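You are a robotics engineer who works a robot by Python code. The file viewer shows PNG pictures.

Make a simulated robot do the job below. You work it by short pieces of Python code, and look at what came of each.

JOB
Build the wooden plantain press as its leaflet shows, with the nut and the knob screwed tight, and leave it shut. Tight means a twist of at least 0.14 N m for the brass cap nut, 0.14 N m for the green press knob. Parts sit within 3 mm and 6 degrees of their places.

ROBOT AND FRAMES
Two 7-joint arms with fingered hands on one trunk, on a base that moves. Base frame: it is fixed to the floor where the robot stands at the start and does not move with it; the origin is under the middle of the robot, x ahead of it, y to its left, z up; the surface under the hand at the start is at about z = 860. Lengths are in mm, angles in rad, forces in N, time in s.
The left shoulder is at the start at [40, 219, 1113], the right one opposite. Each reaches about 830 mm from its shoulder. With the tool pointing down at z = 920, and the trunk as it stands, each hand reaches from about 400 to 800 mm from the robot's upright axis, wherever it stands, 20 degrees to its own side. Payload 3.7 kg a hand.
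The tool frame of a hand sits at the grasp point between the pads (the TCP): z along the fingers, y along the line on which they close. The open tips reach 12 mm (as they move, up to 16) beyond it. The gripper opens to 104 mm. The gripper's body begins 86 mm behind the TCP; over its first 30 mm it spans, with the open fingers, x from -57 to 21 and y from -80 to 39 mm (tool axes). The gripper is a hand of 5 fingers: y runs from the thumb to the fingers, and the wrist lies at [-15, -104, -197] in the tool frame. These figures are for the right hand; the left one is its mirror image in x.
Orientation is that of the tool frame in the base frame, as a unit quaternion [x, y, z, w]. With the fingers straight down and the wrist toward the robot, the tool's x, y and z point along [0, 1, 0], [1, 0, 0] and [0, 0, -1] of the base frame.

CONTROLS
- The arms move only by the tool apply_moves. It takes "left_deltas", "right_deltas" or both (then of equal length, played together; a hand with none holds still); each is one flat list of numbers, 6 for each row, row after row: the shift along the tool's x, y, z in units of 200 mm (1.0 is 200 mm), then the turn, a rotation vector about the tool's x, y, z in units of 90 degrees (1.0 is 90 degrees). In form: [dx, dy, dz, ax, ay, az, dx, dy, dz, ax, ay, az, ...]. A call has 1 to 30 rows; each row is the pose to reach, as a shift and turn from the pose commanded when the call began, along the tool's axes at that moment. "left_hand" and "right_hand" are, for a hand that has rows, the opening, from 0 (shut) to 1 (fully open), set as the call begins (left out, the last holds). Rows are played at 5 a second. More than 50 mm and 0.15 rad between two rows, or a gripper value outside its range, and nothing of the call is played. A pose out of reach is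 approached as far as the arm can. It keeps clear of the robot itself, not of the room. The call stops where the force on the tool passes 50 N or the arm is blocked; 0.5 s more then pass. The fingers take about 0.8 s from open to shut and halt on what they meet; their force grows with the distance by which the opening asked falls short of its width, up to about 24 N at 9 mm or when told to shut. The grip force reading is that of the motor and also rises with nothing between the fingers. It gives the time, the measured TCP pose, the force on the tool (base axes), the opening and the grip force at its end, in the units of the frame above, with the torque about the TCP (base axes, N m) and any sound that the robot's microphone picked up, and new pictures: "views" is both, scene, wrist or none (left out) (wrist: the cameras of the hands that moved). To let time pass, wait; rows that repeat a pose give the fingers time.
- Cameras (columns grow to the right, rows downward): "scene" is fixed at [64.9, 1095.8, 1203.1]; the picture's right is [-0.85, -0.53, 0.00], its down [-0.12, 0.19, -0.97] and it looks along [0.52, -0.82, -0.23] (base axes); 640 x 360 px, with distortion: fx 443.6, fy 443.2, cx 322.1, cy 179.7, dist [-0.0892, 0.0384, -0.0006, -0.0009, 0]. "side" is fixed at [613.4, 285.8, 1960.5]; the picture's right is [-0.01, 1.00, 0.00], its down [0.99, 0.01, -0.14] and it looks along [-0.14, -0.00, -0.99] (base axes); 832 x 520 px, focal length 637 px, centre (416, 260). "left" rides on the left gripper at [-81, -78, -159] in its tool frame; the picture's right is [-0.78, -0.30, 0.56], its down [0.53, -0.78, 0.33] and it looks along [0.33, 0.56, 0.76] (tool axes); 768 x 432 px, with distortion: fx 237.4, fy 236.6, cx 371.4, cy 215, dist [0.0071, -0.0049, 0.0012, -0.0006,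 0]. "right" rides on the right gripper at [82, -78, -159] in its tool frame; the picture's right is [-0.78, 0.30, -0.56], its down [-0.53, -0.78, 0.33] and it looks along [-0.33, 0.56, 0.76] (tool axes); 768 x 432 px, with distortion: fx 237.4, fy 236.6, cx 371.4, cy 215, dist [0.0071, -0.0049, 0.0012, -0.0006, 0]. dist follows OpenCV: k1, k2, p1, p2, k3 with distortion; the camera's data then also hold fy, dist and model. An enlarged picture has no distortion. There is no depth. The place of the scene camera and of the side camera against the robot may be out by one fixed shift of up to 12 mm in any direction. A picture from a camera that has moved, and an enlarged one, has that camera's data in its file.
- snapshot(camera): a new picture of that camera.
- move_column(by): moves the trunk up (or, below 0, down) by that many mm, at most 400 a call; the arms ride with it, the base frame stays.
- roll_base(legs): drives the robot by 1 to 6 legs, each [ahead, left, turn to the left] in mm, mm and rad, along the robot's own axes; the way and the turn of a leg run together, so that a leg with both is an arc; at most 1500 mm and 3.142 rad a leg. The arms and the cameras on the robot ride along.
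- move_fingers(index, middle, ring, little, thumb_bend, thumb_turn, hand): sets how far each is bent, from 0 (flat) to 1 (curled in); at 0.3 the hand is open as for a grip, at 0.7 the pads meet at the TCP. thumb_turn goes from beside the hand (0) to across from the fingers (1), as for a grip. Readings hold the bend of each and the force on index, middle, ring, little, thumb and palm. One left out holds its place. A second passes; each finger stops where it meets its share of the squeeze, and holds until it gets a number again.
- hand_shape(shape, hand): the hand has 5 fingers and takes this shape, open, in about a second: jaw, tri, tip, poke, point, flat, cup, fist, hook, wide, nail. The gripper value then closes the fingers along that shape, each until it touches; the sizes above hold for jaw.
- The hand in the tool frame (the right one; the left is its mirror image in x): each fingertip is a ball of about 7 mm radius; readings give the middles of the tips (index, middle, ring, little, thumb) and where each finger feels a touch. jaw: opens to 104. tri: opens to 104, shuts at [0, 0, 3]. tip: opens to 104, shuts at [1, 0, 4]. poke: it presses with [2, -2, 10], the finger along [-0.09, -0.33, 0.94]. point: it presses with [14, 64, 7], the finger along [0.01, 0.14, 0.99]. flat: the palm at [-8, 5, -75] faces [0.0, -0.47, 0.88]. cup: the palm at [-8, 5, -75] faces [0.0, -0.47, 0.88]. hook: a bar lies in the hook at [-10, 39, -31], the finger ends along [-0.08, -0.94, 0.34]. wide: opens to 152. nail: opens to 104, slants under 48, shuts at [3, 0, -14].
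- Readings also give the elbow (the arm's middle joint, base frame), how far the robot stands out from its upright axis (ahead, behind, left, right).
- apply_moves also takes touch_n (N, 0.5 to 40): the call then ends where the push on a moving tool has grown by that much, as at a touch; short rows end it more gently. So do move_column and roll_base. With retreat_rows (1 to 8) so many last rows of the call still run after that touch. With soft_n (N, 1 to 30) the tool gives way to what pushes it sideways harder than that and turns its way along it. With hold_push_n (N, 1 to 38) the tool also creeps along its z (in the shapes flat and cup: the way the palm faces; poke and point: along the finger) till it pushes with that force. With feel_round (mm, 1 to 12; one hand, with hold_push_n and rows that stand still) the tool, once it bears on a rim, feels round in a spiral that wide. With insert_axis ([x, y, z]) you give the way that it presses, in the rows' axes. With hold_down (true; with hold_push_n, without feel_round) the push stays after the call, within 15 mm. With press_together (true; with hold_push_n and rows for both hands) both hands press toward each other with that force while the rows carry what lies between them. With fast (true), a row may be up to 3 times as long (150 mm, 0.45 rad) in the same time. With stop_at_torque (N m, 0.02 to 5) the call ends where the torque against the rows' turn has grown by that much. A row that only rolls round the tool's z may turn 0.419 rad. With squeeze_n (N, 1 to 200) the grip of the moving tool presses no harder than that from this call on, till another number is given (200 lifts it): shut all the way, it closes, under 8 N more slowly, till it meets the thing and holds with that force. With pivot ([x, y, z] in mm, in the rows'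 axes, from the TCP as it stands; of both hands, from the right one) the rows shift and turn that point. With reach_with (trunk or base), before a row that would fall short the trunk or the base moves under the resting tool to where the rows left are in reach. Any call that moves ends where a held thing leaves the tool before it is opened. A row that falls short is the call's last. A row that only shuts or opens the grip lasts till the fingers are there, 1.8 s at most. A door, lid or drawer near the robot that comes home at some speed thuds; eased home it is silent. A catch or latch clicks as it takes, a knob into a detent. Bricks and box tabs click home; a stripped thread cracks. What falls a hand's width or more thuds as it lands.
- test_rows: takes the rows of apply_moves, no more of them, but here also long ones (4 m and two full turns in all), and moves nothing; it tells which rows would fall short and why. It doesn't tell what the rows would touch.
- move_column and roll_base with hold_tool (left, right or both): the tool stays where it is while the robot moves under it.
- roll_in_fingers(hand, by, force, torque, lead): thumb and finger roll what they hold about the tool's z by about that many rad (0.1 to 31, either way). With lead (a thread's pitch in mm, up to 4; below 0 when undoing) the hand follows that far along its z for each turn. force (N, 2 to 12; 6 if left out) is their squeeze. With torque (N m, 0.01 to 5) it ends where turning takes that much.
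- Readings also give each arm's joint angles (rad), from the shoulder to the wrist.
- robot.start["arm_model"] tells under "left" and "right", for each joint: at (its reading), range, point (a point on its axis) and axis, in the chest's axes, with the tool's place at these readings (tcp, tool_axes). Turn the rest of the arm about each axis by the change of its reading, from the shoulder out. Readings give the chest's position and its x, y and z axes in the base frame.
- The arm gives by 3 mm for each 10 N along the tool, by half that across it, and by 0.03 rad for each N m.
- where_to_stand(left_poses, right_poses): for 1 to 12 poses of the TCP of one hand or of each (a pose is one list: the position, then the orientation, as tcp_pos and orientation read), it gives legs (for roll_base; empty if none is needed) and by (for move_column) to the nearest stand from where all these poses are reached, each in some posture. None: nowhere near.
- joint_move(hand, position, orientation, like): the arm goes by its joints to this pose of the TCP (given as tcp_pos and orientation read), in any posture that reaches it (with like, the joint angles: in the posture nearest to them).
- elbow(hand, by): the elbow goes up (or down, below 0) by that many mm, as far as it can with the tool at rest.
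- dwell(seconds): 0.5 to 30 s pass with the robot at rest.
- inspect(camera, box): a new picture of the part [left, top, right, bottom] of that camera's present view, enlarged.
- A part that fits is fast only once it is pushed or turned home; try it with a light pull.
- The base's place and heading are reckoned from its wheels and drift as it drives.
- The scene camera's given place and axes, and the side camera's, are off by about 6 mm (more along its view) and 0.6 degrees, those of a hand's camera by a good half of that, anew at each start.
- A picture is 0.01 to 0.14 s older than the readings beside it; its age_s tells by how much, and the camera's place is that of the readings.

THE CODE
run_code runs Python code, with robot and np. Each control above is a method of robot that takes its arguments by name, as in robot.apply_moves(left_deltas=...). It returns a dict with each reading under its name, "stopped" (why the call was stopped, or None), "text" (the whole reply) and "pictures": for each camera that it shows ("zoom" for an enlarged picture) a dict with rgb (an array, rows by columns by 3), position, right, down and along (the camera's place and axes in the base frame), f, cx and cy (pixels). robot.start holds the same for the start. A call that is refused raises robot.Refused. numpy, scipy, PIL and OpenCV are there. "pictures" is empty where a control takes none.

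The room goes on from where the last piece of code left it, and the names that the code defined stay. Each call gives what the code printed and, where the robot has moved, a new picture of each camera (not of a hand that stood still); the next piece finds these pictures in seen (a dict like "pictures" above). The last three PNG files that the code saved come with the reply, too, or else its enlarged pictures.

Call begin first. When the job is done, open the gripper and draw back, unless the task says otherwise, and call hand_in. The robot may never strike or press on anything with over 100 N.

Request:
begin()

```text
The code runs in /workdir/runs/start0.
time: 0.0
left_tcp_pos: [320.0, 435.7, 1144.0]
left_orientation: [0.707, 0.707, 0.001, 0.0]
left_contact_force: [-0.3, 0.5, -0.8]
left_moment: [0.02, -0.02, 0.0]
left_opening: 103.7
left_finger_force: 0.1
left_shape: jaw
left_bend: [0.3, 0.3, 0.3, 0.3, 0.3, 0.97]
left_finger forces: [0.1, 0.0, 0.0, 0.1, 0.0, 0.0]
left_fingertips: [[-6.6, 58.1, 3.0], [11.7, 59.0, 3.9], [27.5, 59.3, -0.7], [43.1, 56.8, -18.9], [-0.5, -58.3, 1.8]]
left_joint angles: [0.862, 1.944, -0.23, 1.981, 1.908, -1.429, 0.302]
left_elbow: [-31.6, 517.2, 1200.3]
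right_tcp_pos: [426.4, 6.2, 1155.3]
right_orientation: [0.707, 0.707, 0.0, 0.0]
right_contact_force: [0.8, 0.3, 0.8]
right_moment: [-0.02, 0.02, -0.04]
right_opening: 103.7
right_finger_force: 0.0
right_shape: jaw
right_bend: [0.3, 0.3, 0.3, 0.3, 0.3, 0.97]
right_finger forces: [0.1, 0.0, 0.0, 0.0, 0.0, 0.1]
right_fingertips: [[6.4, 58.1, 2.8], [-11.0, 59.0, 4.0], [-28.3, 59.3, -0.5], [-42.6, 57.1, -18.7], [0.1, -59.2, 1.5]]
right_joint angles: [2.025, 0.276, -1.267, 1.74, -1.717, 1.845, -1.724]
right_elbow: [316.6, -284.4, 1254.1]
trunk travel left (down, up): [-350.0, 121.0]
robot x, y, heading: [-1.0, 1.2, -0.001]
stands out: [502.0, 374.0, 590.0, 348.0]
chest position: [0.7, 1.5, 1112.0]
chest axes: [[1.0, 0.0, -0.0006], [0.0, 1.0, -0.0019], [0.0006, 0.0019, 1.0]]
at 0 s; pictures: scene, right, left, side
```

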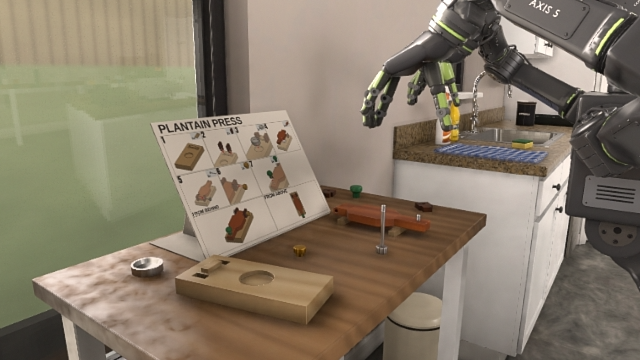

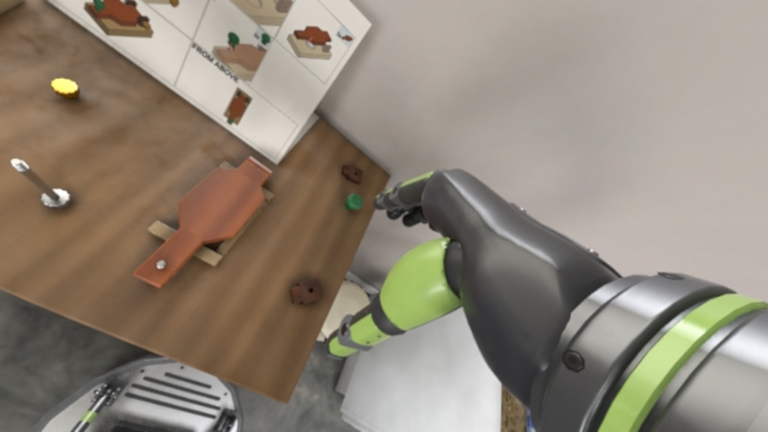

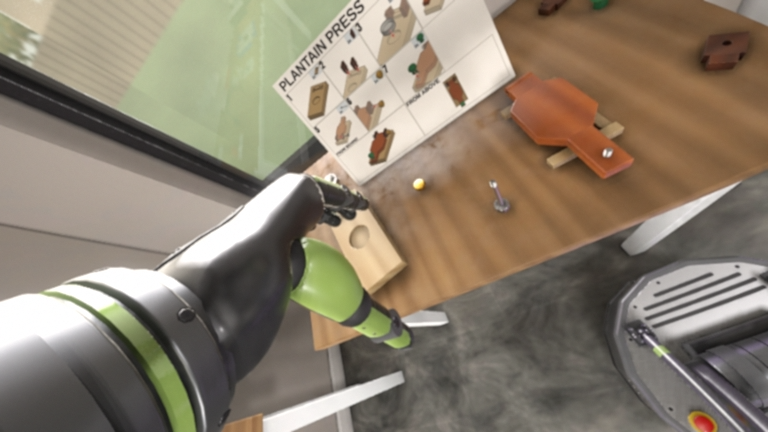

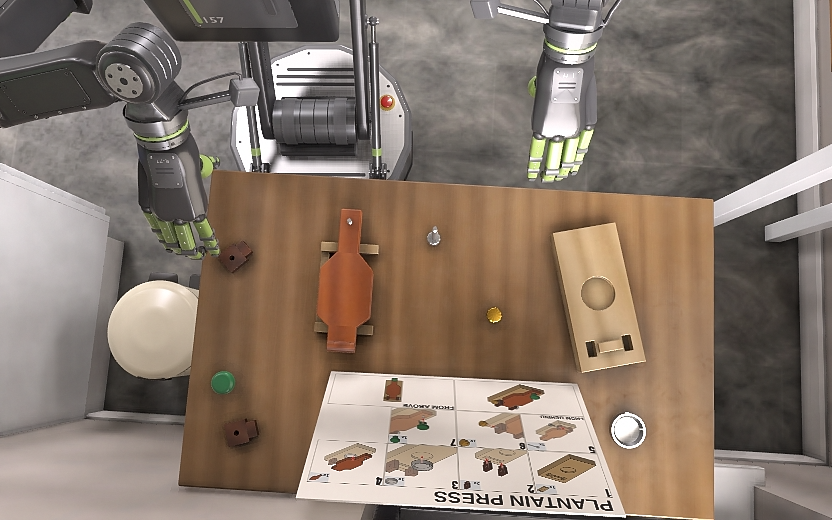

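```python
from PIL import Image
import cv2
def save(p,name,rot=0,scale=1):
    im=Image.fromarray(p['rgb'] if isinstance(p,dict) else p)
    if rot: im=im.rotate(rot,expand=True)
    if scale!=1: im=im.resize((int(im.width*scale),int(im.height*scale)),Image.LANCZOS)
    im.save(name)
r=robot.inspect(camera='side',box=[290,360,630,520]); print(r['text']); print({k:(v if k!='rgb' else v.shape) for k,v in r['pictures']['zoom'].items()})
save(r['pictures']['zoom'],'a.png',180)
r=robot.inspect(camera='scene',box=[140,100,340,265]); save(r['pictures']['zoom'],'b.png')
r=robot.inspect(camera='left',box=[265,0,525,190]); save(r['pictures']['zoom'],'c.png')
print(robot.start.keys())
```

```text
2.45 times; it has an f, cx and cy of its own
{'position': array([ 613.4,  285.8, 1960.5]), 'right': array([-0.0053,  1.    ,  0.    ]), 'down': array([ 0.9908,  0.0052, -0.1355]), 'along': array([-1.355e-01, -7.000e-04, -9.908e-01]), 'f': 1559.9, 'cx': 308.3, 'cy': -116.2, 'age_s': 0.016, 'rgb': (520, 832, 3)}
dict_keys(['stopped', 'text', 'time', 'left_tcp_pos', 'left_orientation', 'left_contact_force', 'left_moment', 'left_opening', 'left_finger_force', 'left_shape', 'left_bend', 'left_finger forces', 'left_fingertips', 'left_joint angles', 'left_elbow', 'right_tcp_pos', 'right_orientation', 'right_contact_force', 'right_moment', 'right_opening', 'right_finger_force', 'right_shape', 'right_bend', 'right_finger forces', 'right_fingertips', 'right_joint angles', 'right_elbow', 'trunk travel left (down, up)', 'robot x, y, heading', 'stands out', 'chest position', 'chest axes', 'pictures', 'arm_model'])
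at 0 s; pictures: a.png, b.png, c.png
```

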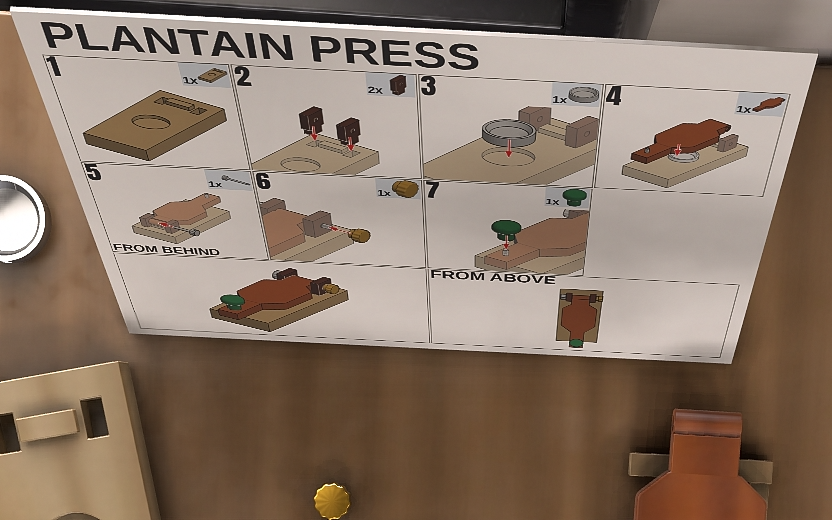

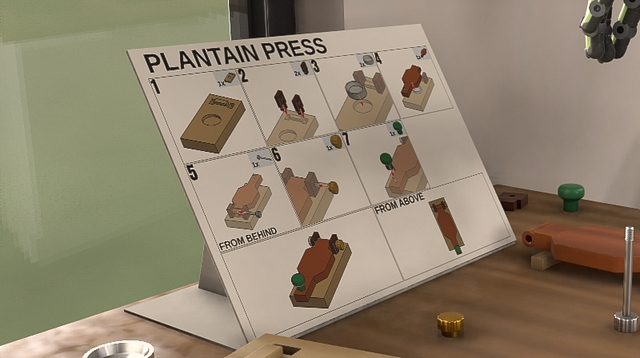

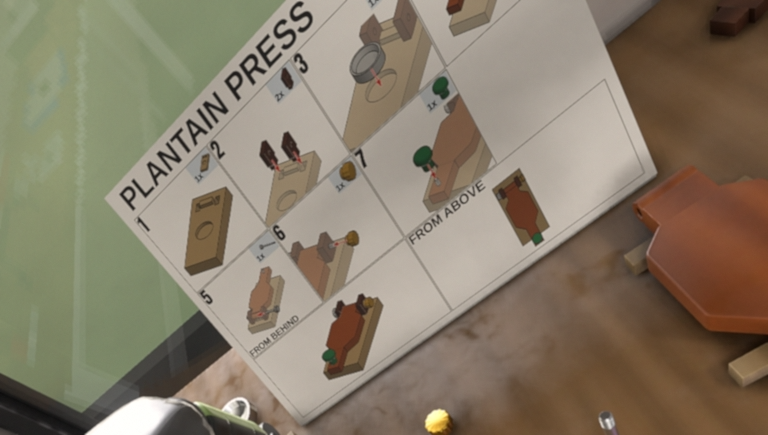

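```python
def zoom(cam,box,name=None,rot=0,scale=1):
    r=robot.inspect(camera=cam,box=[int(b) for b in box]); p=r['pictures']['zoom']
    if name: save(p,name,rot,scale)
    return p
zoom('side',[455,425,615,510],'a.png',180,1.5)
zoom('side',[310,420,470,505],'b.png',180,1.5)
zoom('side',[440,375,600,455],'c.png',180,1.5)
```

```text
at 0 s; pictures: a.png, b.png, c.png
```

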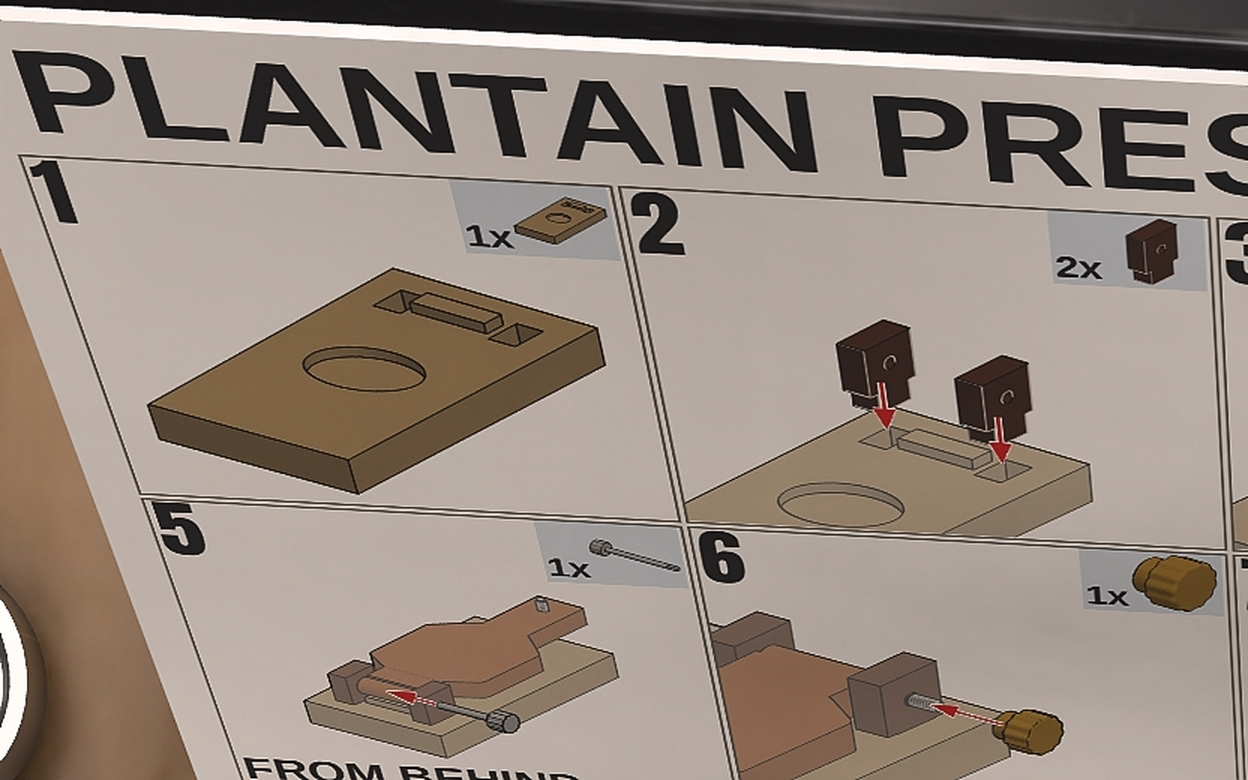

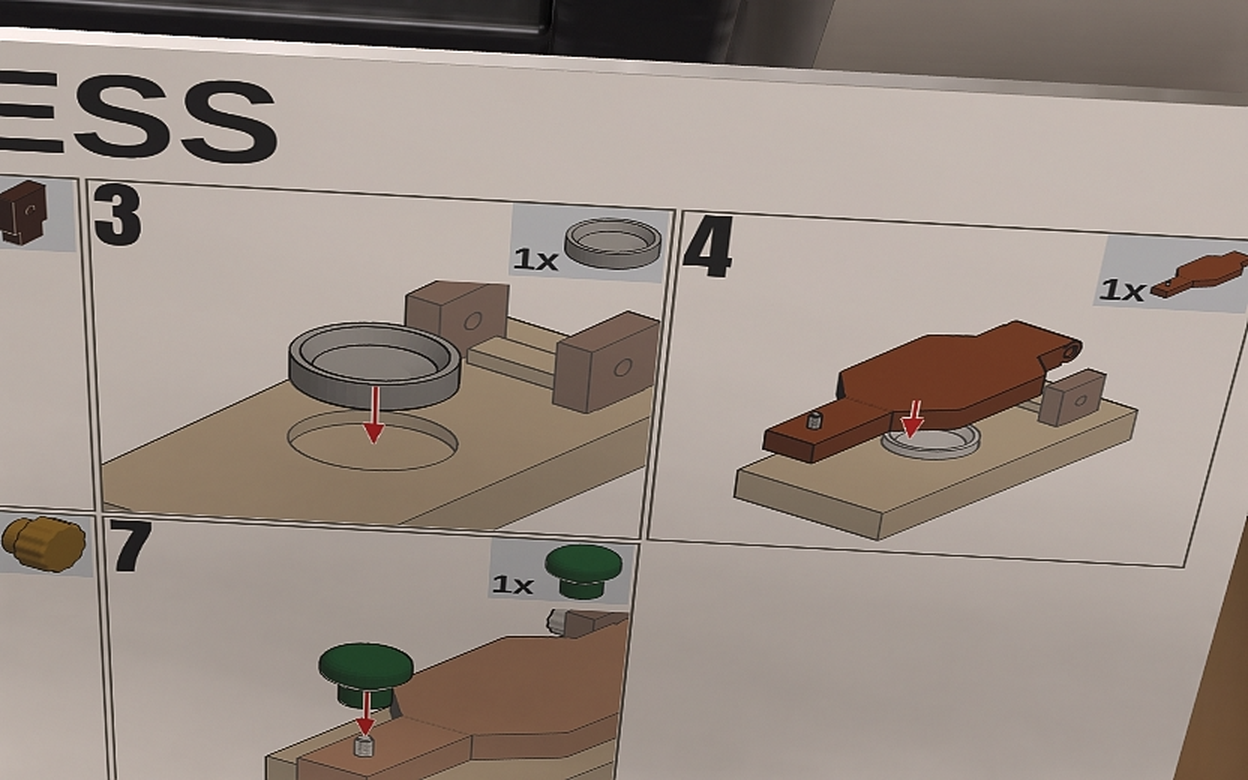

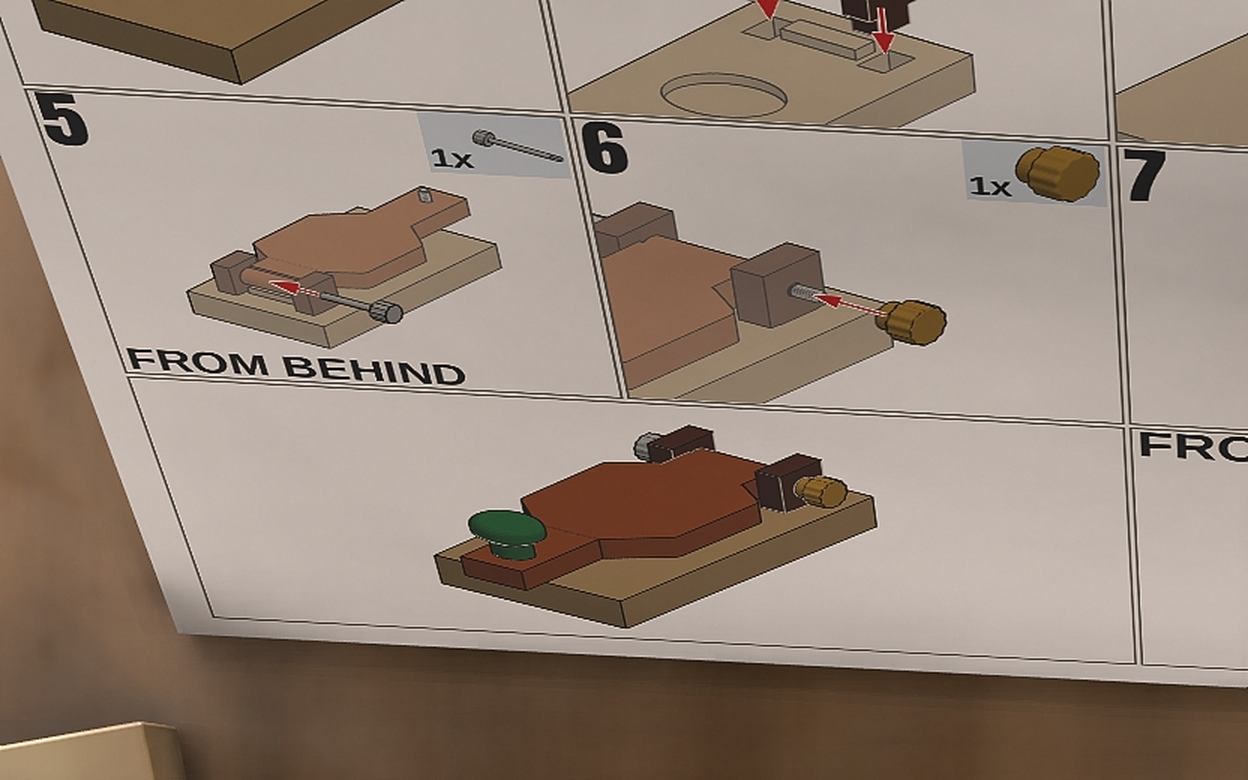

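```python
zoom('side',[340,370,480,455],'a.png',180,1.5)
zoom('side',[520,210,690,385],'b.png',180,1.5)
zoom('side',[280,195,420,365],'c.png',180,1.5)
```

```text
at 0 s; pictures: a.png, b.png, c.png
```

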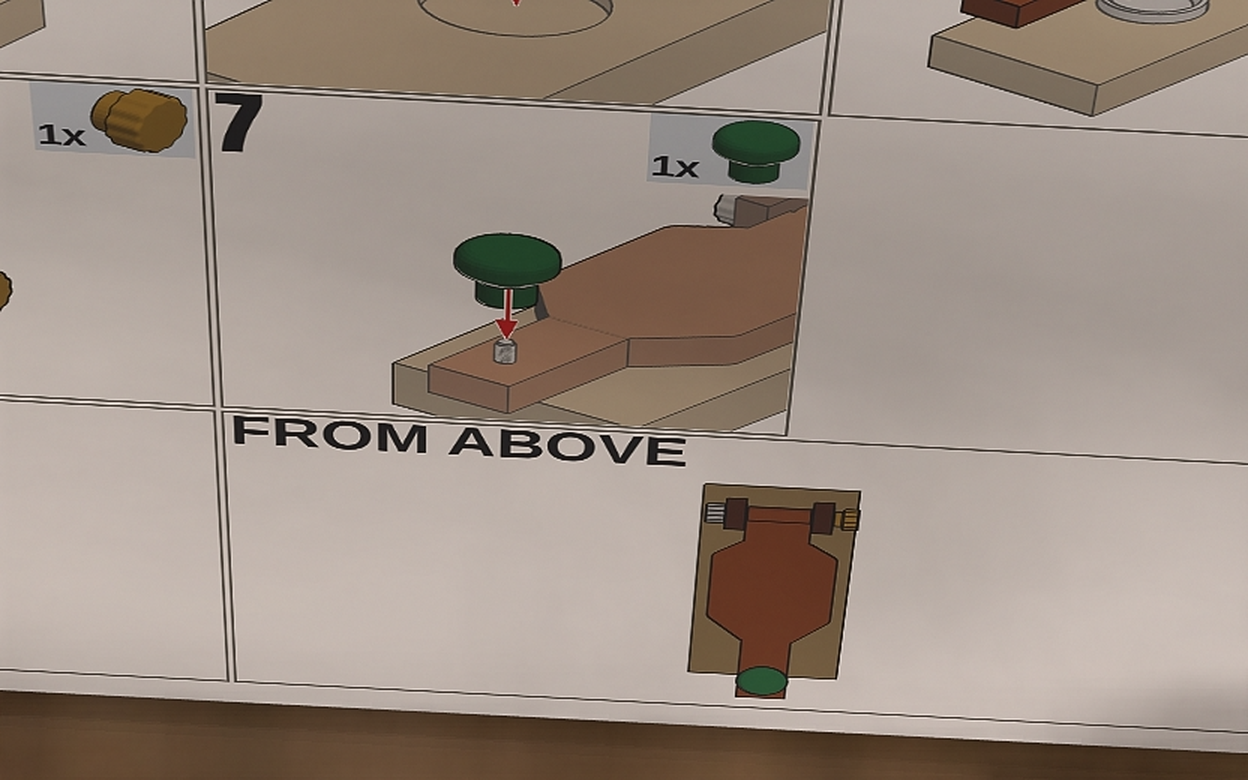

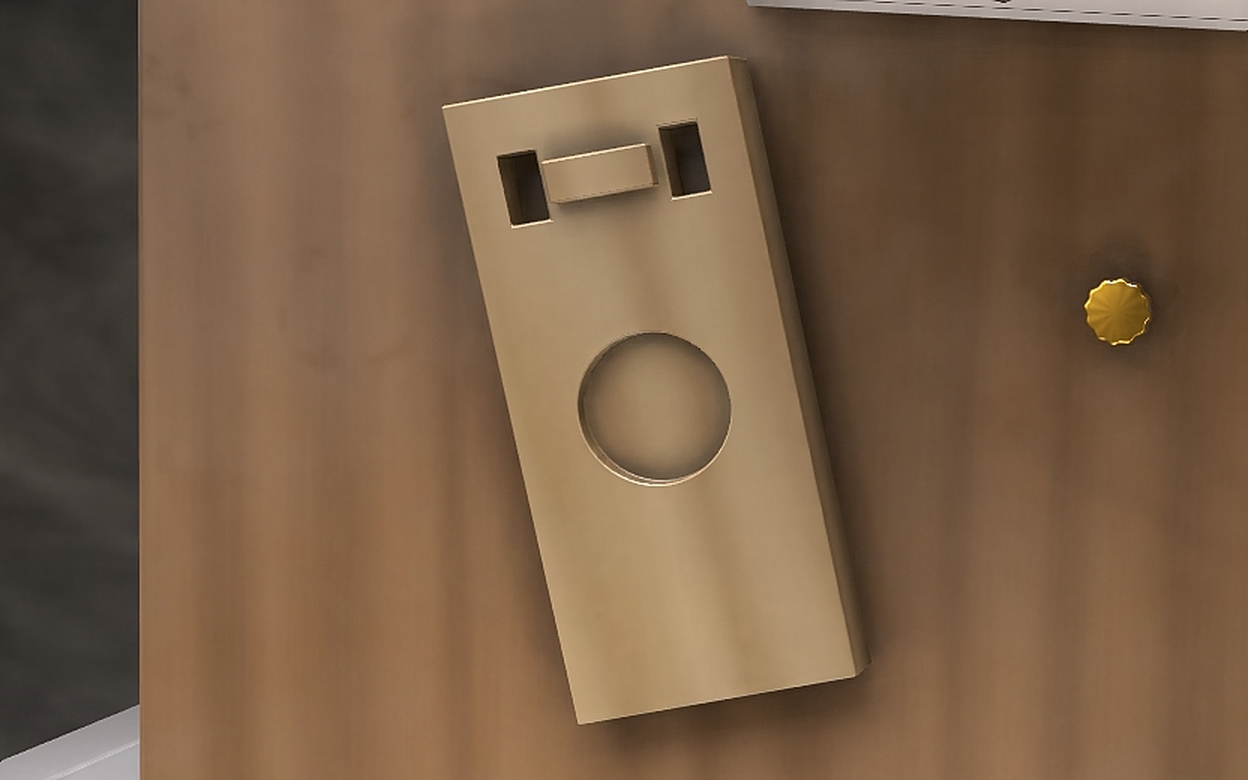

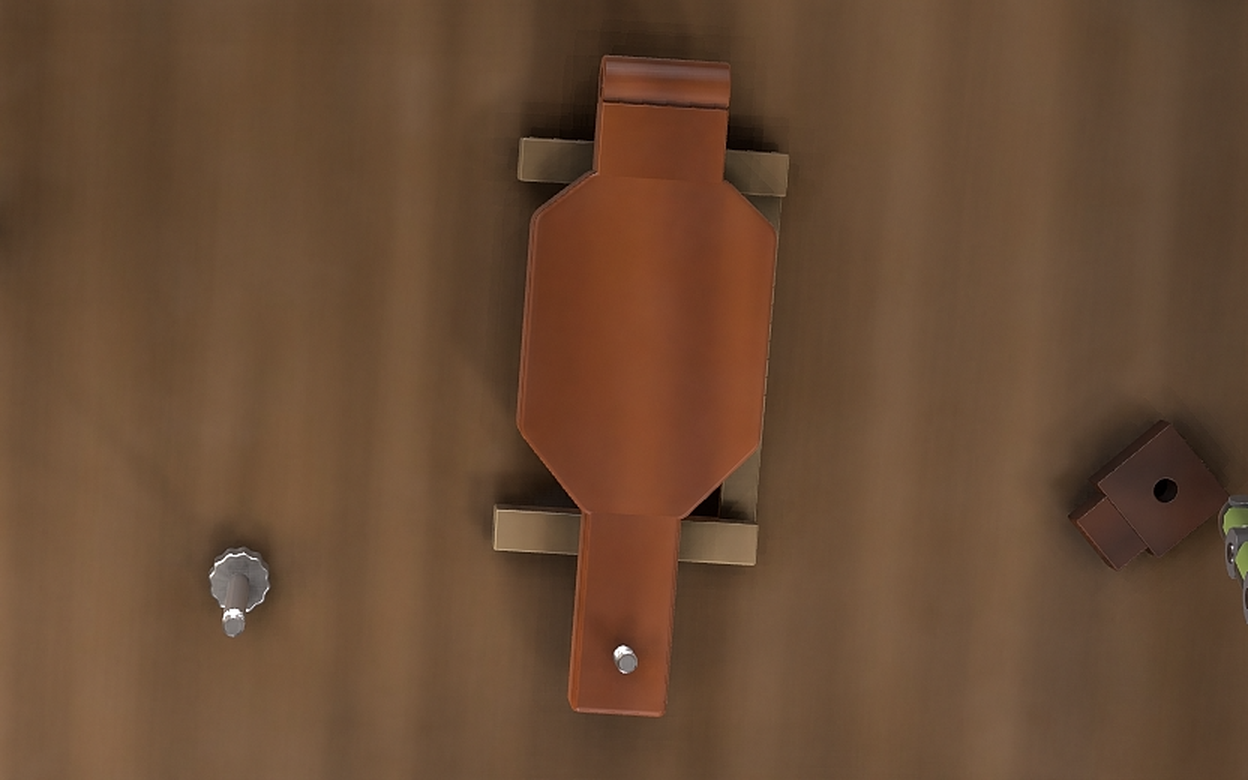

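```python
zoom('side',[170,360,309,460],'a.png',180,1.5)
zoom('scene',[300,175,440,262],'b.png',0,1.5)
zoom('scene',[120,235,340,335],'c.png',0,1.5)
print(robot.start['arm_model'])
```

```text
{'left': {'at': [0.86254, 1.94465, -0.23126, 1.98147, 1.90712, -1.42908, 0.30194], 'range': [[-1.15192, 2.96706], [-0.40143, 2.56563], [-2.56563, 2.56563], [0.03491, 2.51327], [-2.86234, 2.86234], [-2.00713, 2.00713], [-3.00197, 3.00197]], 'point': [[39.3, 148.5, 0.9], [39.3, 217.0, 1.0], [12.9, 305.6, 23.8], [-32.8, 513.8, 88.9], [47.1, 503.8, 140.8], [214.3, 444.9, 231.6], [247.4, 445.1, 187.7]], 'axis': [[0.0, -1.0, -0.0019], [0.65, -0.0015, 0.7599], [0.2776, -0.9305, -0.2392], [0.5397, 0.357, -0.7624], [-0.8395, 0.2957, -0.4558], [-0.2374, -0.9542, -0.182], [-0.6024, -0.0024, 0.7982]], 'slides': [False, False, False, False, False, False, False], 'tcp': [318.8, 430.5, 34.3], 'tool_axes': [[0.0, 1.0, 0.003], [1.0, 0.0, 0.0007], [0.0007, 0.003, -1.0]]}, 'right': {'at': [2.02406, 0.27646, -1.26781, 1.74079, -1.71705, 1.84394, -1.72491], 'range': [[-1.15192, 2.96706], [-0.40143, 2.56563], [-2.56563, 2.56563], [0.03491, 2.51327], [-2.86234, 2.86234], [-2.00713, 2.00713], [-3.00197, 3.00197]], 'point': [[39.3, -152.7, 0.3], [39.3, -221.3, 0.2], [121.6, -247.3, 40.3], [315.7, -289.7, 141.5], [328.9, -203.0, 179.9], [320.1, -13.7, 241.1], [353.2, -13.6, 197.2]], 'axis': [[0.0, -1.0, -0.0019], [0.4384, 0.0017, -0.8988], [0.8647, -0.2737, 0.4212], [-0.4916, -0.2886, 0.8216], [-0.0444, 0.9506, 0.3073], [-0.7888, 0.1554, -0.5947], [0.6023, 0.0024, -0.7983]], 'slides': [False, False, False, False, False, False, False], 'tcp': [424.6, 1.9, 43.9], 'tool_axes': [[0.0002, 1.0, 0.0031], [1.0, -0.0002, 0.0006], [0.0006, 0.0031, -1.0]]}}
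at 0 s; pictures: a.png, b.png, c.png
```

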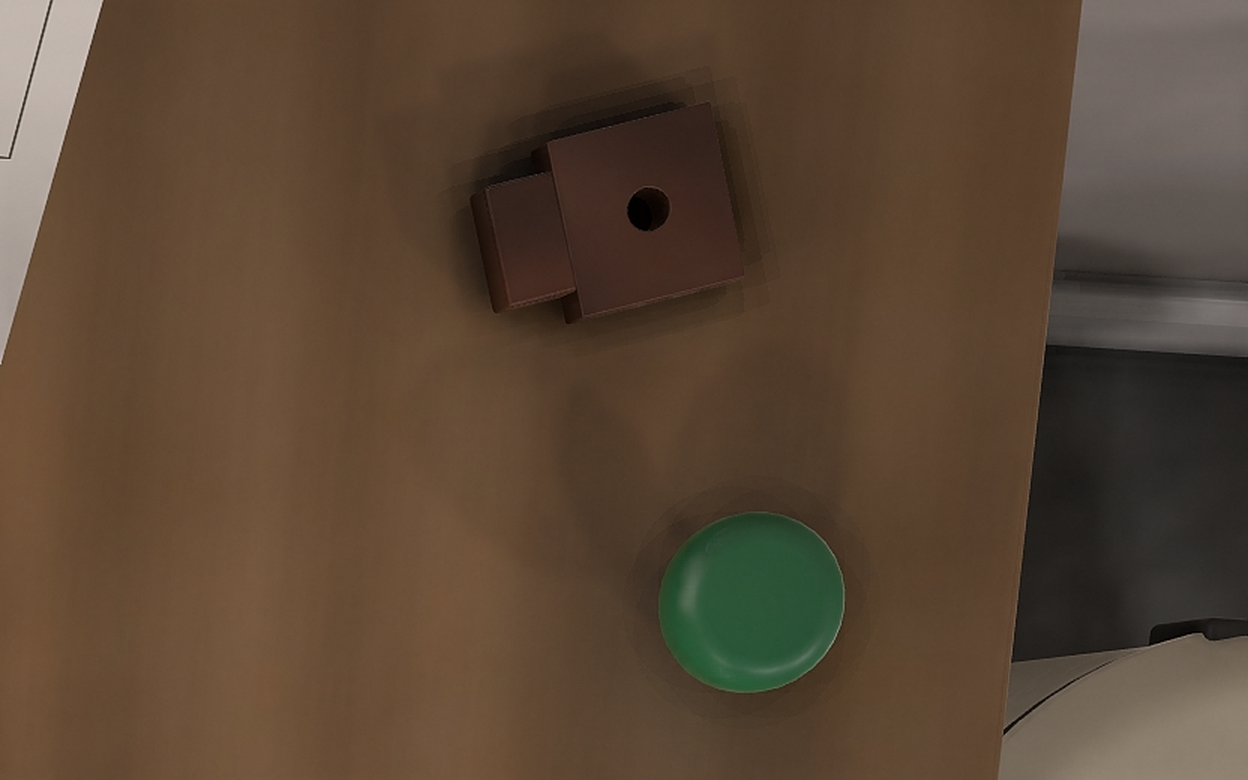

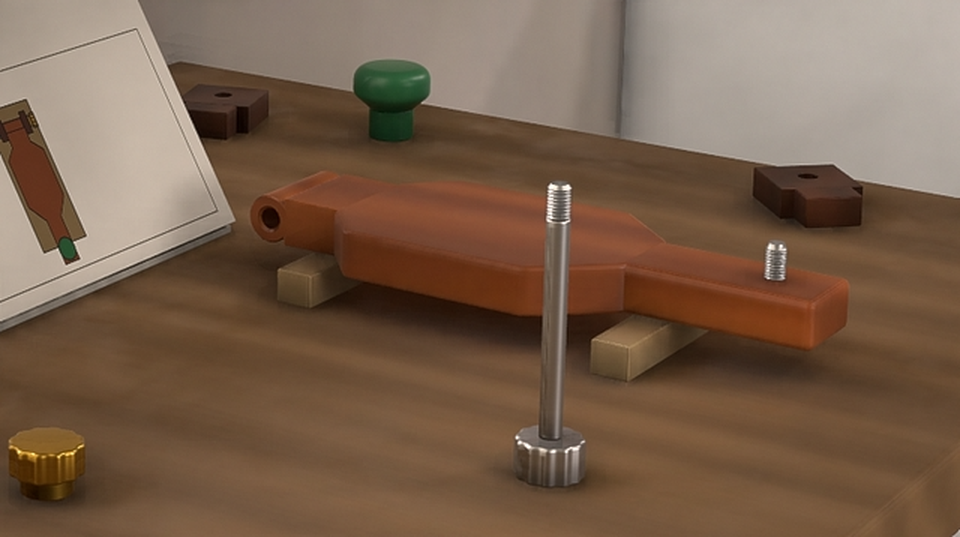

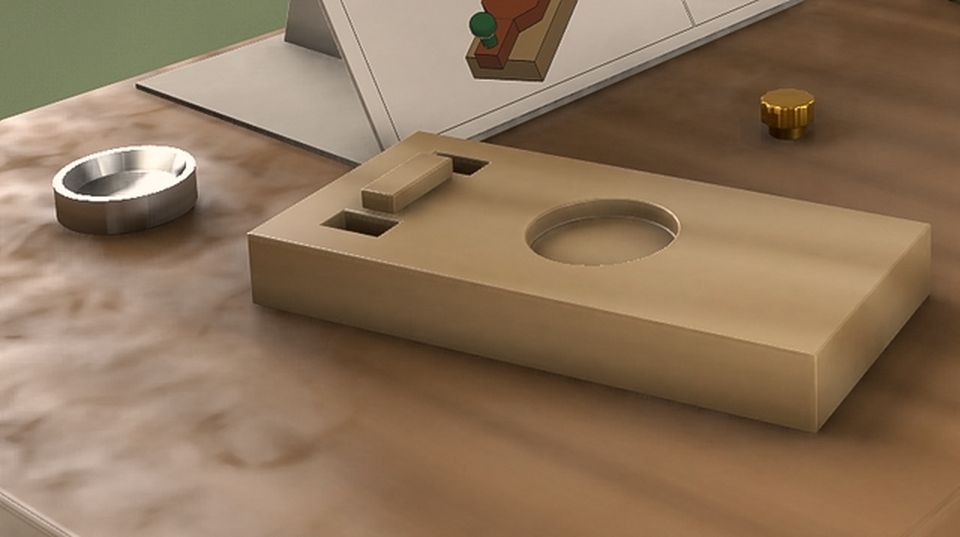

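```python
import pickle
from scipy.spatial.transform import Rotation as Rot
from scipy.optimize import least_squares
from PIL import ImageDraw, ImageFont
np.set_printoptions(precision=2,suppress=True,linewidth=160)
A=np.array
def unit(v): v=A(v,float); return v/np.linalg.norm(v)
for k,p in robot.start['pictures'].items(): print(k,{a:(b if a!='rgb' else b.shape) for a,b in p.items()})
print(np.round(robot.start['pictures']['left']['right'],5).tolist())
print(robot.start['left_orientation'],robot.start['left_tcp_pos'])
r=robot.snapshot(camera='scene'); print(r.keys(), r['text'])
zoom('scene',[400,150,640,360],'a.png',0,1.5)
```

```text
scene {'position': array([  64.9, 1095.8, 1203.1]), 'right': array([-0.85, -0.53,  0.  ]), 'down': array([-0.12,  0.19, -0.97]), 'along': array([ 0.52, -0.82, -0.23]), 'f': 443.6, 'cx': 322.1, 'cy': 179.7, 'fy': 443.2, 'dist': array([-0.09,  0.04, -0.  , -0.  ,  0.  ]), 'model': 'radial', 'age_s': 0.04, 'rgb': (360, 640, 3)}
right {'position': array([ 347.6,   87. , 1313.1]), 'right': array([ 0.3 , -0.78,  0.56]), 'down': array([-0.78, -0.54, -0.33]), 'along': array([ 0.55, -0.33, -0.76]), 'f': 237.4, 'cx': 371.4, 'cy': 215.0, 'fy': 236.6, 'dist': array([ 0.01, -0.  ,  0.  , -0.  ,  0.  ]), 'model': 'radial', 'age_s': 0.017, 'rgb': (432, 768, 3)}
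left {'position': array([ 242. ,  352.7, 1301.5]), 'right': array([-0.3 , -0.78, -0.56]), 'down': array([-0.78,  0.53, -0.33]), 'along': array([ 0.55,  0.33, -0.76]), 'f': 237.4, 'cx': 371.4, 'cy': 215.0, 'fy': 236.6, 'dist': array([ 0.01, -0.  ,  0.  , -0.  ,  0.  ]), 'model': 'radial', 'age_s': 0.023, 'rgb': (432, 768, 3)}
side {'position': array([ 613.4,  285.8, 1960.5]), 'right': array([-0.01,  1.  ,  0.  ]), 'down': array([ 0.99,  0.01, -0.14]), 'along': array([-0.14, -0.  , -0.99]), 'f': 637.4, 'cx': 416.0, 'cy': 260.0, 'age_s': 0.016, 'rgb': (520, 832, 3)}
[-0.2971, -0.7766, -0.5556]
[0.707, 0.707, 0.001, 0.0] [320.0, 435.7, 1144.0]
dict_keys(['stopped', 'text', 'taken', 'pictures']) taken
at 0 s; pictures: a.png
```

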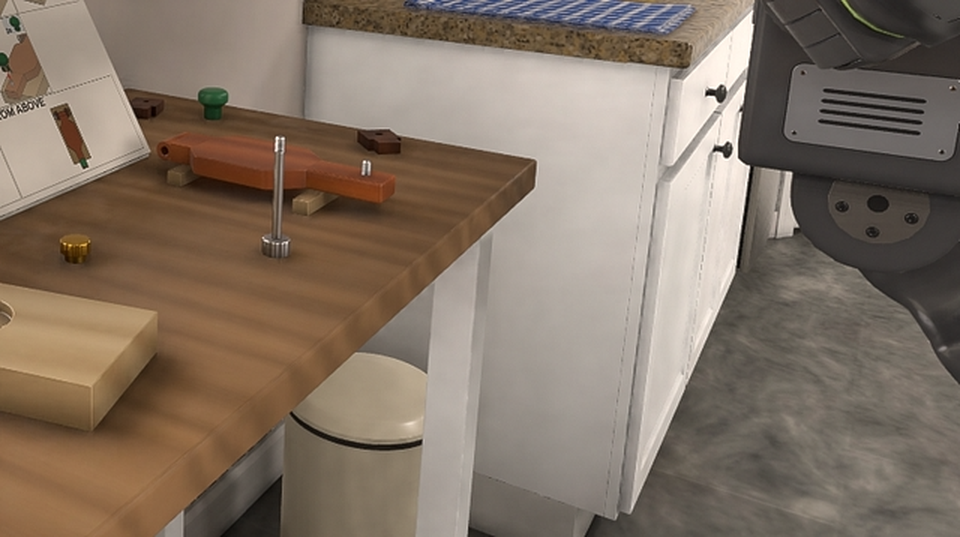

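```python
def camR(p):
    M=np.stack([p['right'],p['down'],p['along']],1)
    U,_,Vt=np.linalg.svd(M); return U@Vt
def proj(p,X):
    X=np.asarray(X,float); c=(X-p['position'])@camR(p)
    x=c[...,0]/c[...,2]; y=c[...,1]/c[...,2]
    if 'dist' in p:
        k1,k2,p1,p2,k3=p['dist']; r2=x*x+y*y; d=1+k1*r2+k2*r2*r2+k3*r2**3
        x,y=x*d+2*p1*x*y+p2*(r2+2*x*x), y*d+p1*(r2+2*y*y)+2*p2*x*y
    return np.stack([p['f']*x+p['cx'],p.get('fy',p['f'])*y+p['cy']],-1)
def nrm(p,uv):
    uv=np.asarray(uv,float)
    x=(uv[...,0]-p['cx'])/p['f']; y=(uv[...,1]-p['cy'])/p.get('fy',p['f'])
    if 'dist' in p:
        k1,k2,p1,p2,k3=p['dist']; x0,y0=x,y
        for i in range(20):
            r2=x*x+y*y; d=1+k1*r2+k2*r2*r2+k3*r2**3
            x,y=(x0-2*p1*x*y-p2*(r2+2*x*x))/d,(y0-p1*(r2+2*y*y)-2*p2*x*y)/d
    return np.stack([x,y,np.ones_like(x)],-1)
def ray(p,uv):
    d=nrm(p,uv)@camR(p).T; return d/np.linalg.norm(d,axis=-1,keepdims=True)
def onz(p,uv,z):
    d=ray(p,uv); t=(z-p['position'][2])/d[...,2]; return p['position']+d*t[...,None]
def tri(obs):
    M=np.zeros((3,3)); b=np.zeros(3)
    for p,uv in obs:
        d=ray(p,uv); P=np.eye(3)-np.outer(d,d); M+=P; b+=P@p['position']
    X=np.linalg.solve(M,b)
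    return X,[round(float(np.linalg.norm(np.cross(X-p['position'],ray(p,uv)))),2) for p,uv in obs]
try: FONT=ImageFont.load_default(size=14)
except: FONT=ImageFont.load_default()
def ortho(p,z,xr,yr,s,step,name=None,gain=1.0,grid=True):
    xs=np.arange(xr[1],xr[0],-1/s); ys=np.arange(yr[1],yr[0],-1/s)
    Y,X=np.meshgrid(ys,xs); uv=proj(p,np.stack([X,Y,np.full_like(X,z)],-1)).astype(np.float32)
    im=cv2.remap(p['rgb'],uv[...,0]-.5,uv[...,1]-.5,cv2.INTER_CUBIC)
    im=Image.fromarray((255*(im/255.)**(1/gain)).astype(np.uint8)); d=ImageDraw.Draw(im,'RGBA')
    for x in np.arange(np.ceil(xr[0]/step)*step,xr[1],step):
        v=(xr[1]-x)*s; d.line([0,v,im.width if grid else 8,v],fill=(0,255,255,70)); d.text((2,v),'%d'%x,font=FONT,fill=(255,255,0))
    for y in np.arange(np.ceil(yr[0]/step)*step,yr[1],step):
        u=(yr[1]-y)*s; d.line([u,0,u,im.height if grid else 8],fill=(0,255,255,70)); d.text((u,2),'%d'%y,font=FONT,fill=(255,255,0))
    if name: im.save(name)
    return im
S0=robot.start['pictures']
ortho(S0['side'],860,(250,950),(-150,850),1.3,50,'a.png')
```

```text
at 0 s; pictures: a.png
```

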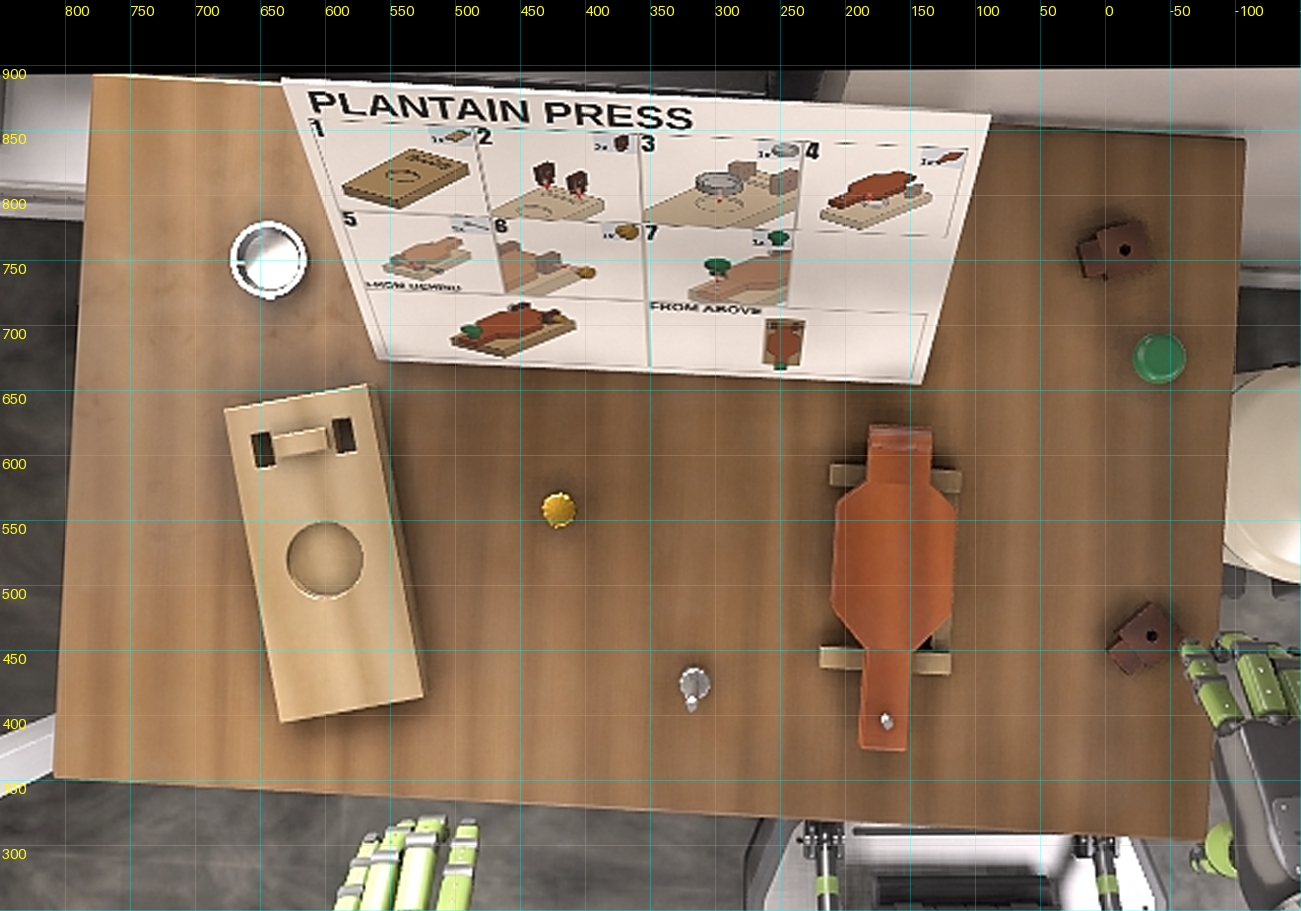

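```python
ST=dict(robot.start); LOG=[]
def upd(r):
    for k,v in r.items():
        if k not in('pictures',): ST[k]=v
    LOG.append({k:v for k,v in r.items() if k!='pictures'})
    return r
def pose(h): return A(ST[h+'_tcp_pos'],float), Rot.from_quat(ST[h+'_orientation']).as_matrix()
def RV(v): return Rot.from_rotvec(A(v,float)).as_matrix()
def Rx(d): return RV([np.radians(d),0,0])
def Ry(d): return RV([0,np.radians(d),0])
def Rz(d): return RV([0,0,np.radians(d)])
RD=A([[0,1,0],[1,0,0],[0,0,-1.]])
def rv(R): return Rot.from_matrix(R).as_rotvec()
def quat(R): return Rot.from_matrix(R).as_quat().tolist()
def row(p0,R0,p,R): return list(R0.T@(p-p0)/200)+list(rv(R0.T@R)/(np.pi/2))
def interp(p0,R0,p1,R1,mm=30,rad=0.1,n=None):
    w=rv(R0.T@R1)
    if n is None: n=max(1,int(np.ceil(max(np.linalg.norm(p1-p0)/mm,np.linalg.norm(w)/rad))))
    return [(p0+(p1-p0)*i/n,R0@RV(w*i/n)) for i in range(1,n+1)]
def brief(h,r=None):
    p,R=pose(h)
    print(h,'t',ST['time'],'p',p,'z',R[:,2],'y',R[:,1],'F',ST[h+'_contact_force'],'M',ST[h+'_moment'],'open',ST[h+'_opening'],'gf',ST[h+'_finger_force'],'ff',ST[h+'_finger forces'],'stop',ST['stopped'])
STD=set(robot.start.keys())
def extra(r):
    out=[l for l in r['text'].split('\n') if l.split(':')[0] not in STD]
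    if out: print('   >>',' | '.join(out))
AM=robot.start['arm_model']
def fk(h,q,full=False):
    m=AM[h]; R=np.eye(3); t=np.zeros(3); pts=[]
    for i in range(7):
        a=unit(m['axis'][i]); c=A(m['point'][i]); pts.append(R@c+t)
        Ri=RV(a*(q[i]-m['at'][i])); t=t+R@(c-Ri@c); R=R@Ri
    p=R@A(m['tcp'])+t; Rt=R@A(m['tool_axes']).T
    return (p,Rt,pts) if full else (p,Rt)
def ik(h,p,R,chest=None,q0=None,n=1,rng=np.random.default_rng(0)):
    # p,R in base frame; chest=(pos,yaw)
    if chest is None: cp=A(ST['chest position']); cR=A(ST['chest axes']).T
    else: cp=A(chest[:3],float); cR=Rz(chest[3] if len(chest)>3 else 0)
    pc=cR.T@(A(p)-cp); Rc=cR.T@R; rg=A(AM[h]['range']); out=[]
    for k in range(n):
        qi=A(q0 if q0 is not None else ST[h+'_joint angles']) if k==0 else rng.uniform(rg[:,0]*.8,rg[:,1]*.8)
        qi=np.clip(qi,rg[:,0]+.02,rg[:,1]-.02)
        def f(q):
            a,b=fk(h,q); return np.r_[(a-pc)/100,rv(b.T@Rc),0.004*(q-qi)]
        s=least_squares(f,qi,bounds=(rg[:,0]+.01,rg[:,1]-.01),max_nfev=60)
        e=np.linalg.norm(s.fun[:6]); pts=fk(h,s.x,True)[2]
        out.append((e,s.x,cR@pts[3]+cp,np.min(np.minimum(s.x-rg[:,0],rg[:,1]-s.x))))
    return out
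for h in('left','right'):
    print(h,fk(h,np.zeros(7),True))
# leaflet corners
cs={'side':[(626,516),(297,497),(331,372),(579,383)],'scene':[(150,122),(286,110),(331,213),(211,264)],'left':[(273,85),None,(516,77),(360,186)],'right':[None,(372,24),(277,164),None]}
LC=[]
for i in range(4):
    X,e=tri([(S0[c],cs[c][i]) for c in cs if cs[c][i]]); LC.append(X); print(X,e)
```

```text
left (array([   4.35,  203.58, -829.49]), array([[-0. ,  0.8, -0.6],
       [ 1. ,  0. ,  0. ],
       [ 0. , -0.6, -0.8]]), [array([ 39.3, 148.5,   0.9]), array([ 39.28, 217.  ,   1.01]), array([ 39.37, 217.18, -94.21]), array([  59.51,  217.59, -316.17]), array([  39.57,  217.79, -409.87]), array([  39.68,  218.17, -609.05]), array([  39.66,  218.33, -664.03])])
right (array([   4.47, -204.58, -830.23]), array([[ 0. ,  0.8, -0.6],
       [ 1. ,  0. ,  0. ],
       [ 0. , -0.6, -0.8]]), [array([  39.3, -152.7,    0.3]), array([  39.33, -221.3 ,    0.16]), array([  39.38, -221.06,  -95.01]), array([  59.52, -220.6 , -317.07]), array([  39.58, -220.46, -410.71]), array([  39.69, -220.03, -609.85]), array([  39.75, -219.94, -664.83])])
[ 820.22  544.69 1117.86] [7.95, 6.05, 2.82]
[ 798.89  127.68 1117.38] [8.83, 9.99, 7.5]
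[651.72 132.7  849.22] [8.64, 8.38, 4.66, 2.39]
[667.12 553.17 855.36] [11.74, 9.1, 4.67]
at 0 s; pictures: none, as the robot has not moved
```

```python
def rows_of(h,path,start=None):
    p0,R0=start if start else pose(h)
    return [float(x) for p,R in path for x in row(p0,R0,p,R)]
def play(h,path,grip=None,start=None,quiet=False,**kw):
    a={h+'_deltas':rows_of(h,path,start)}
    if grip is not None: a[h+'_hand']=float(grip)
    r=upd(robot.apply_moves(**a,**kw))
    if not quiet or r['stopped']: brief(h); extra(r)
    return r
def test(h,p,R):
    p0,R0=pose(h); path=interp(p0,R0,A(p,float),R,n=10)
    return robot.test_rows(**{h+'_deltas':rows_of(h,path)})['text']
def goto(h,p,R=None,mm=30,rad=0.1,quiet=False,**kw):
    p=A(p,float)
    for it in range(4):
        p0,R0=pose(h); R_=R0 if R is None else R; R=R_
        path=interp(p0,R0,p,R_,mm,rad); last=len(path)<=30
        r=play(h,path[:30],quiet=quiet or not last,**kw)
        if r['stopped'] or last: break
    p1,R1=pose(h); e=np.linalg.norm(p1-p); ea=np.degrees(np.linalg.norm(rv(R1.T@R_)))
    if e>2.5 or ea>1.5: print('  !! off target',round(e,1),'mm',round(ea,1),'deg')
    return r
def zoom_at(cam,pts,margin=10,name=None,minw=None,scale=1,p=None):
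    p=p or robot.snapshot(camera=cam)['pictures'][cam]
    uv=proj(p,A(pts,float).reshape(-1,3)); H,W=p['rgb'].shape[:2]
    lo=uv.min(0)-margin; hi=uv.max(0)+margin; c=(lo+hi)/2
    w=max(hi[0]-lo[0],(hi[1]-lo[1])*W/H,minw or W/6); w=min(w,W); hh=w*H/W
    c=np.clip(c,[w/2,hh/2],[W-w/2,H-hh/2])
    z=zoom(cam,[round(c[0]-w/2),round(c[1]-hh/2),round(c[0]+w/2),round(c[1]+hh/2)],name,0,scale)
    z['cam']=cam; z['stand']=STAND; z['raw']=p
    return z
STAND=0
CAL=[]
for c in('side','scene','left','right'): CAL.append(zoom_at(c,LC))
for p,R in [([430,120,1130],Rz(40)@Ry(-25)@RD),([480,60,1080],Rz(60)@Ry(-10)@RD),([500,150,1100],Rz(20)@Ry(-45)@Rx(20)@RD)]:
    print(test('right',p,R))
```

```text
every row is in reach
right fingertips at the last pose, as now bent (base frame): [[466.0, 158.0, 1152.0], [478.0, 146.0, 1152.0], [488.0, 132.0, 1156.0], [490.0, 114.0, 1172.0], [389.0, 85.0, 1104.0]]
every row is in reach
right fingertips at the last pose, as now bent (base frame): [[503.0, 112.0, 1088.0], [518.0, 104.0, 1087.0], [532.0, 95.0, 1091.0], [543.0, 83.0, 1109.0], [450.0, 9.0, 1068.0]]
every row is in reach
right fingertips at the last pose, as now bent (base frame): [[536.0, 169.0, 1141.0], [546.0, 157.0, 1137.0], [554.0, 141.0, 1136.0], [551.0, 118.0, 1143.0], [461.0, 136.0, 1058.0]]
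at 0 s; pictures: scene, side, 019_zoom.png, 021_zoom.png, 023_zoom.png
```

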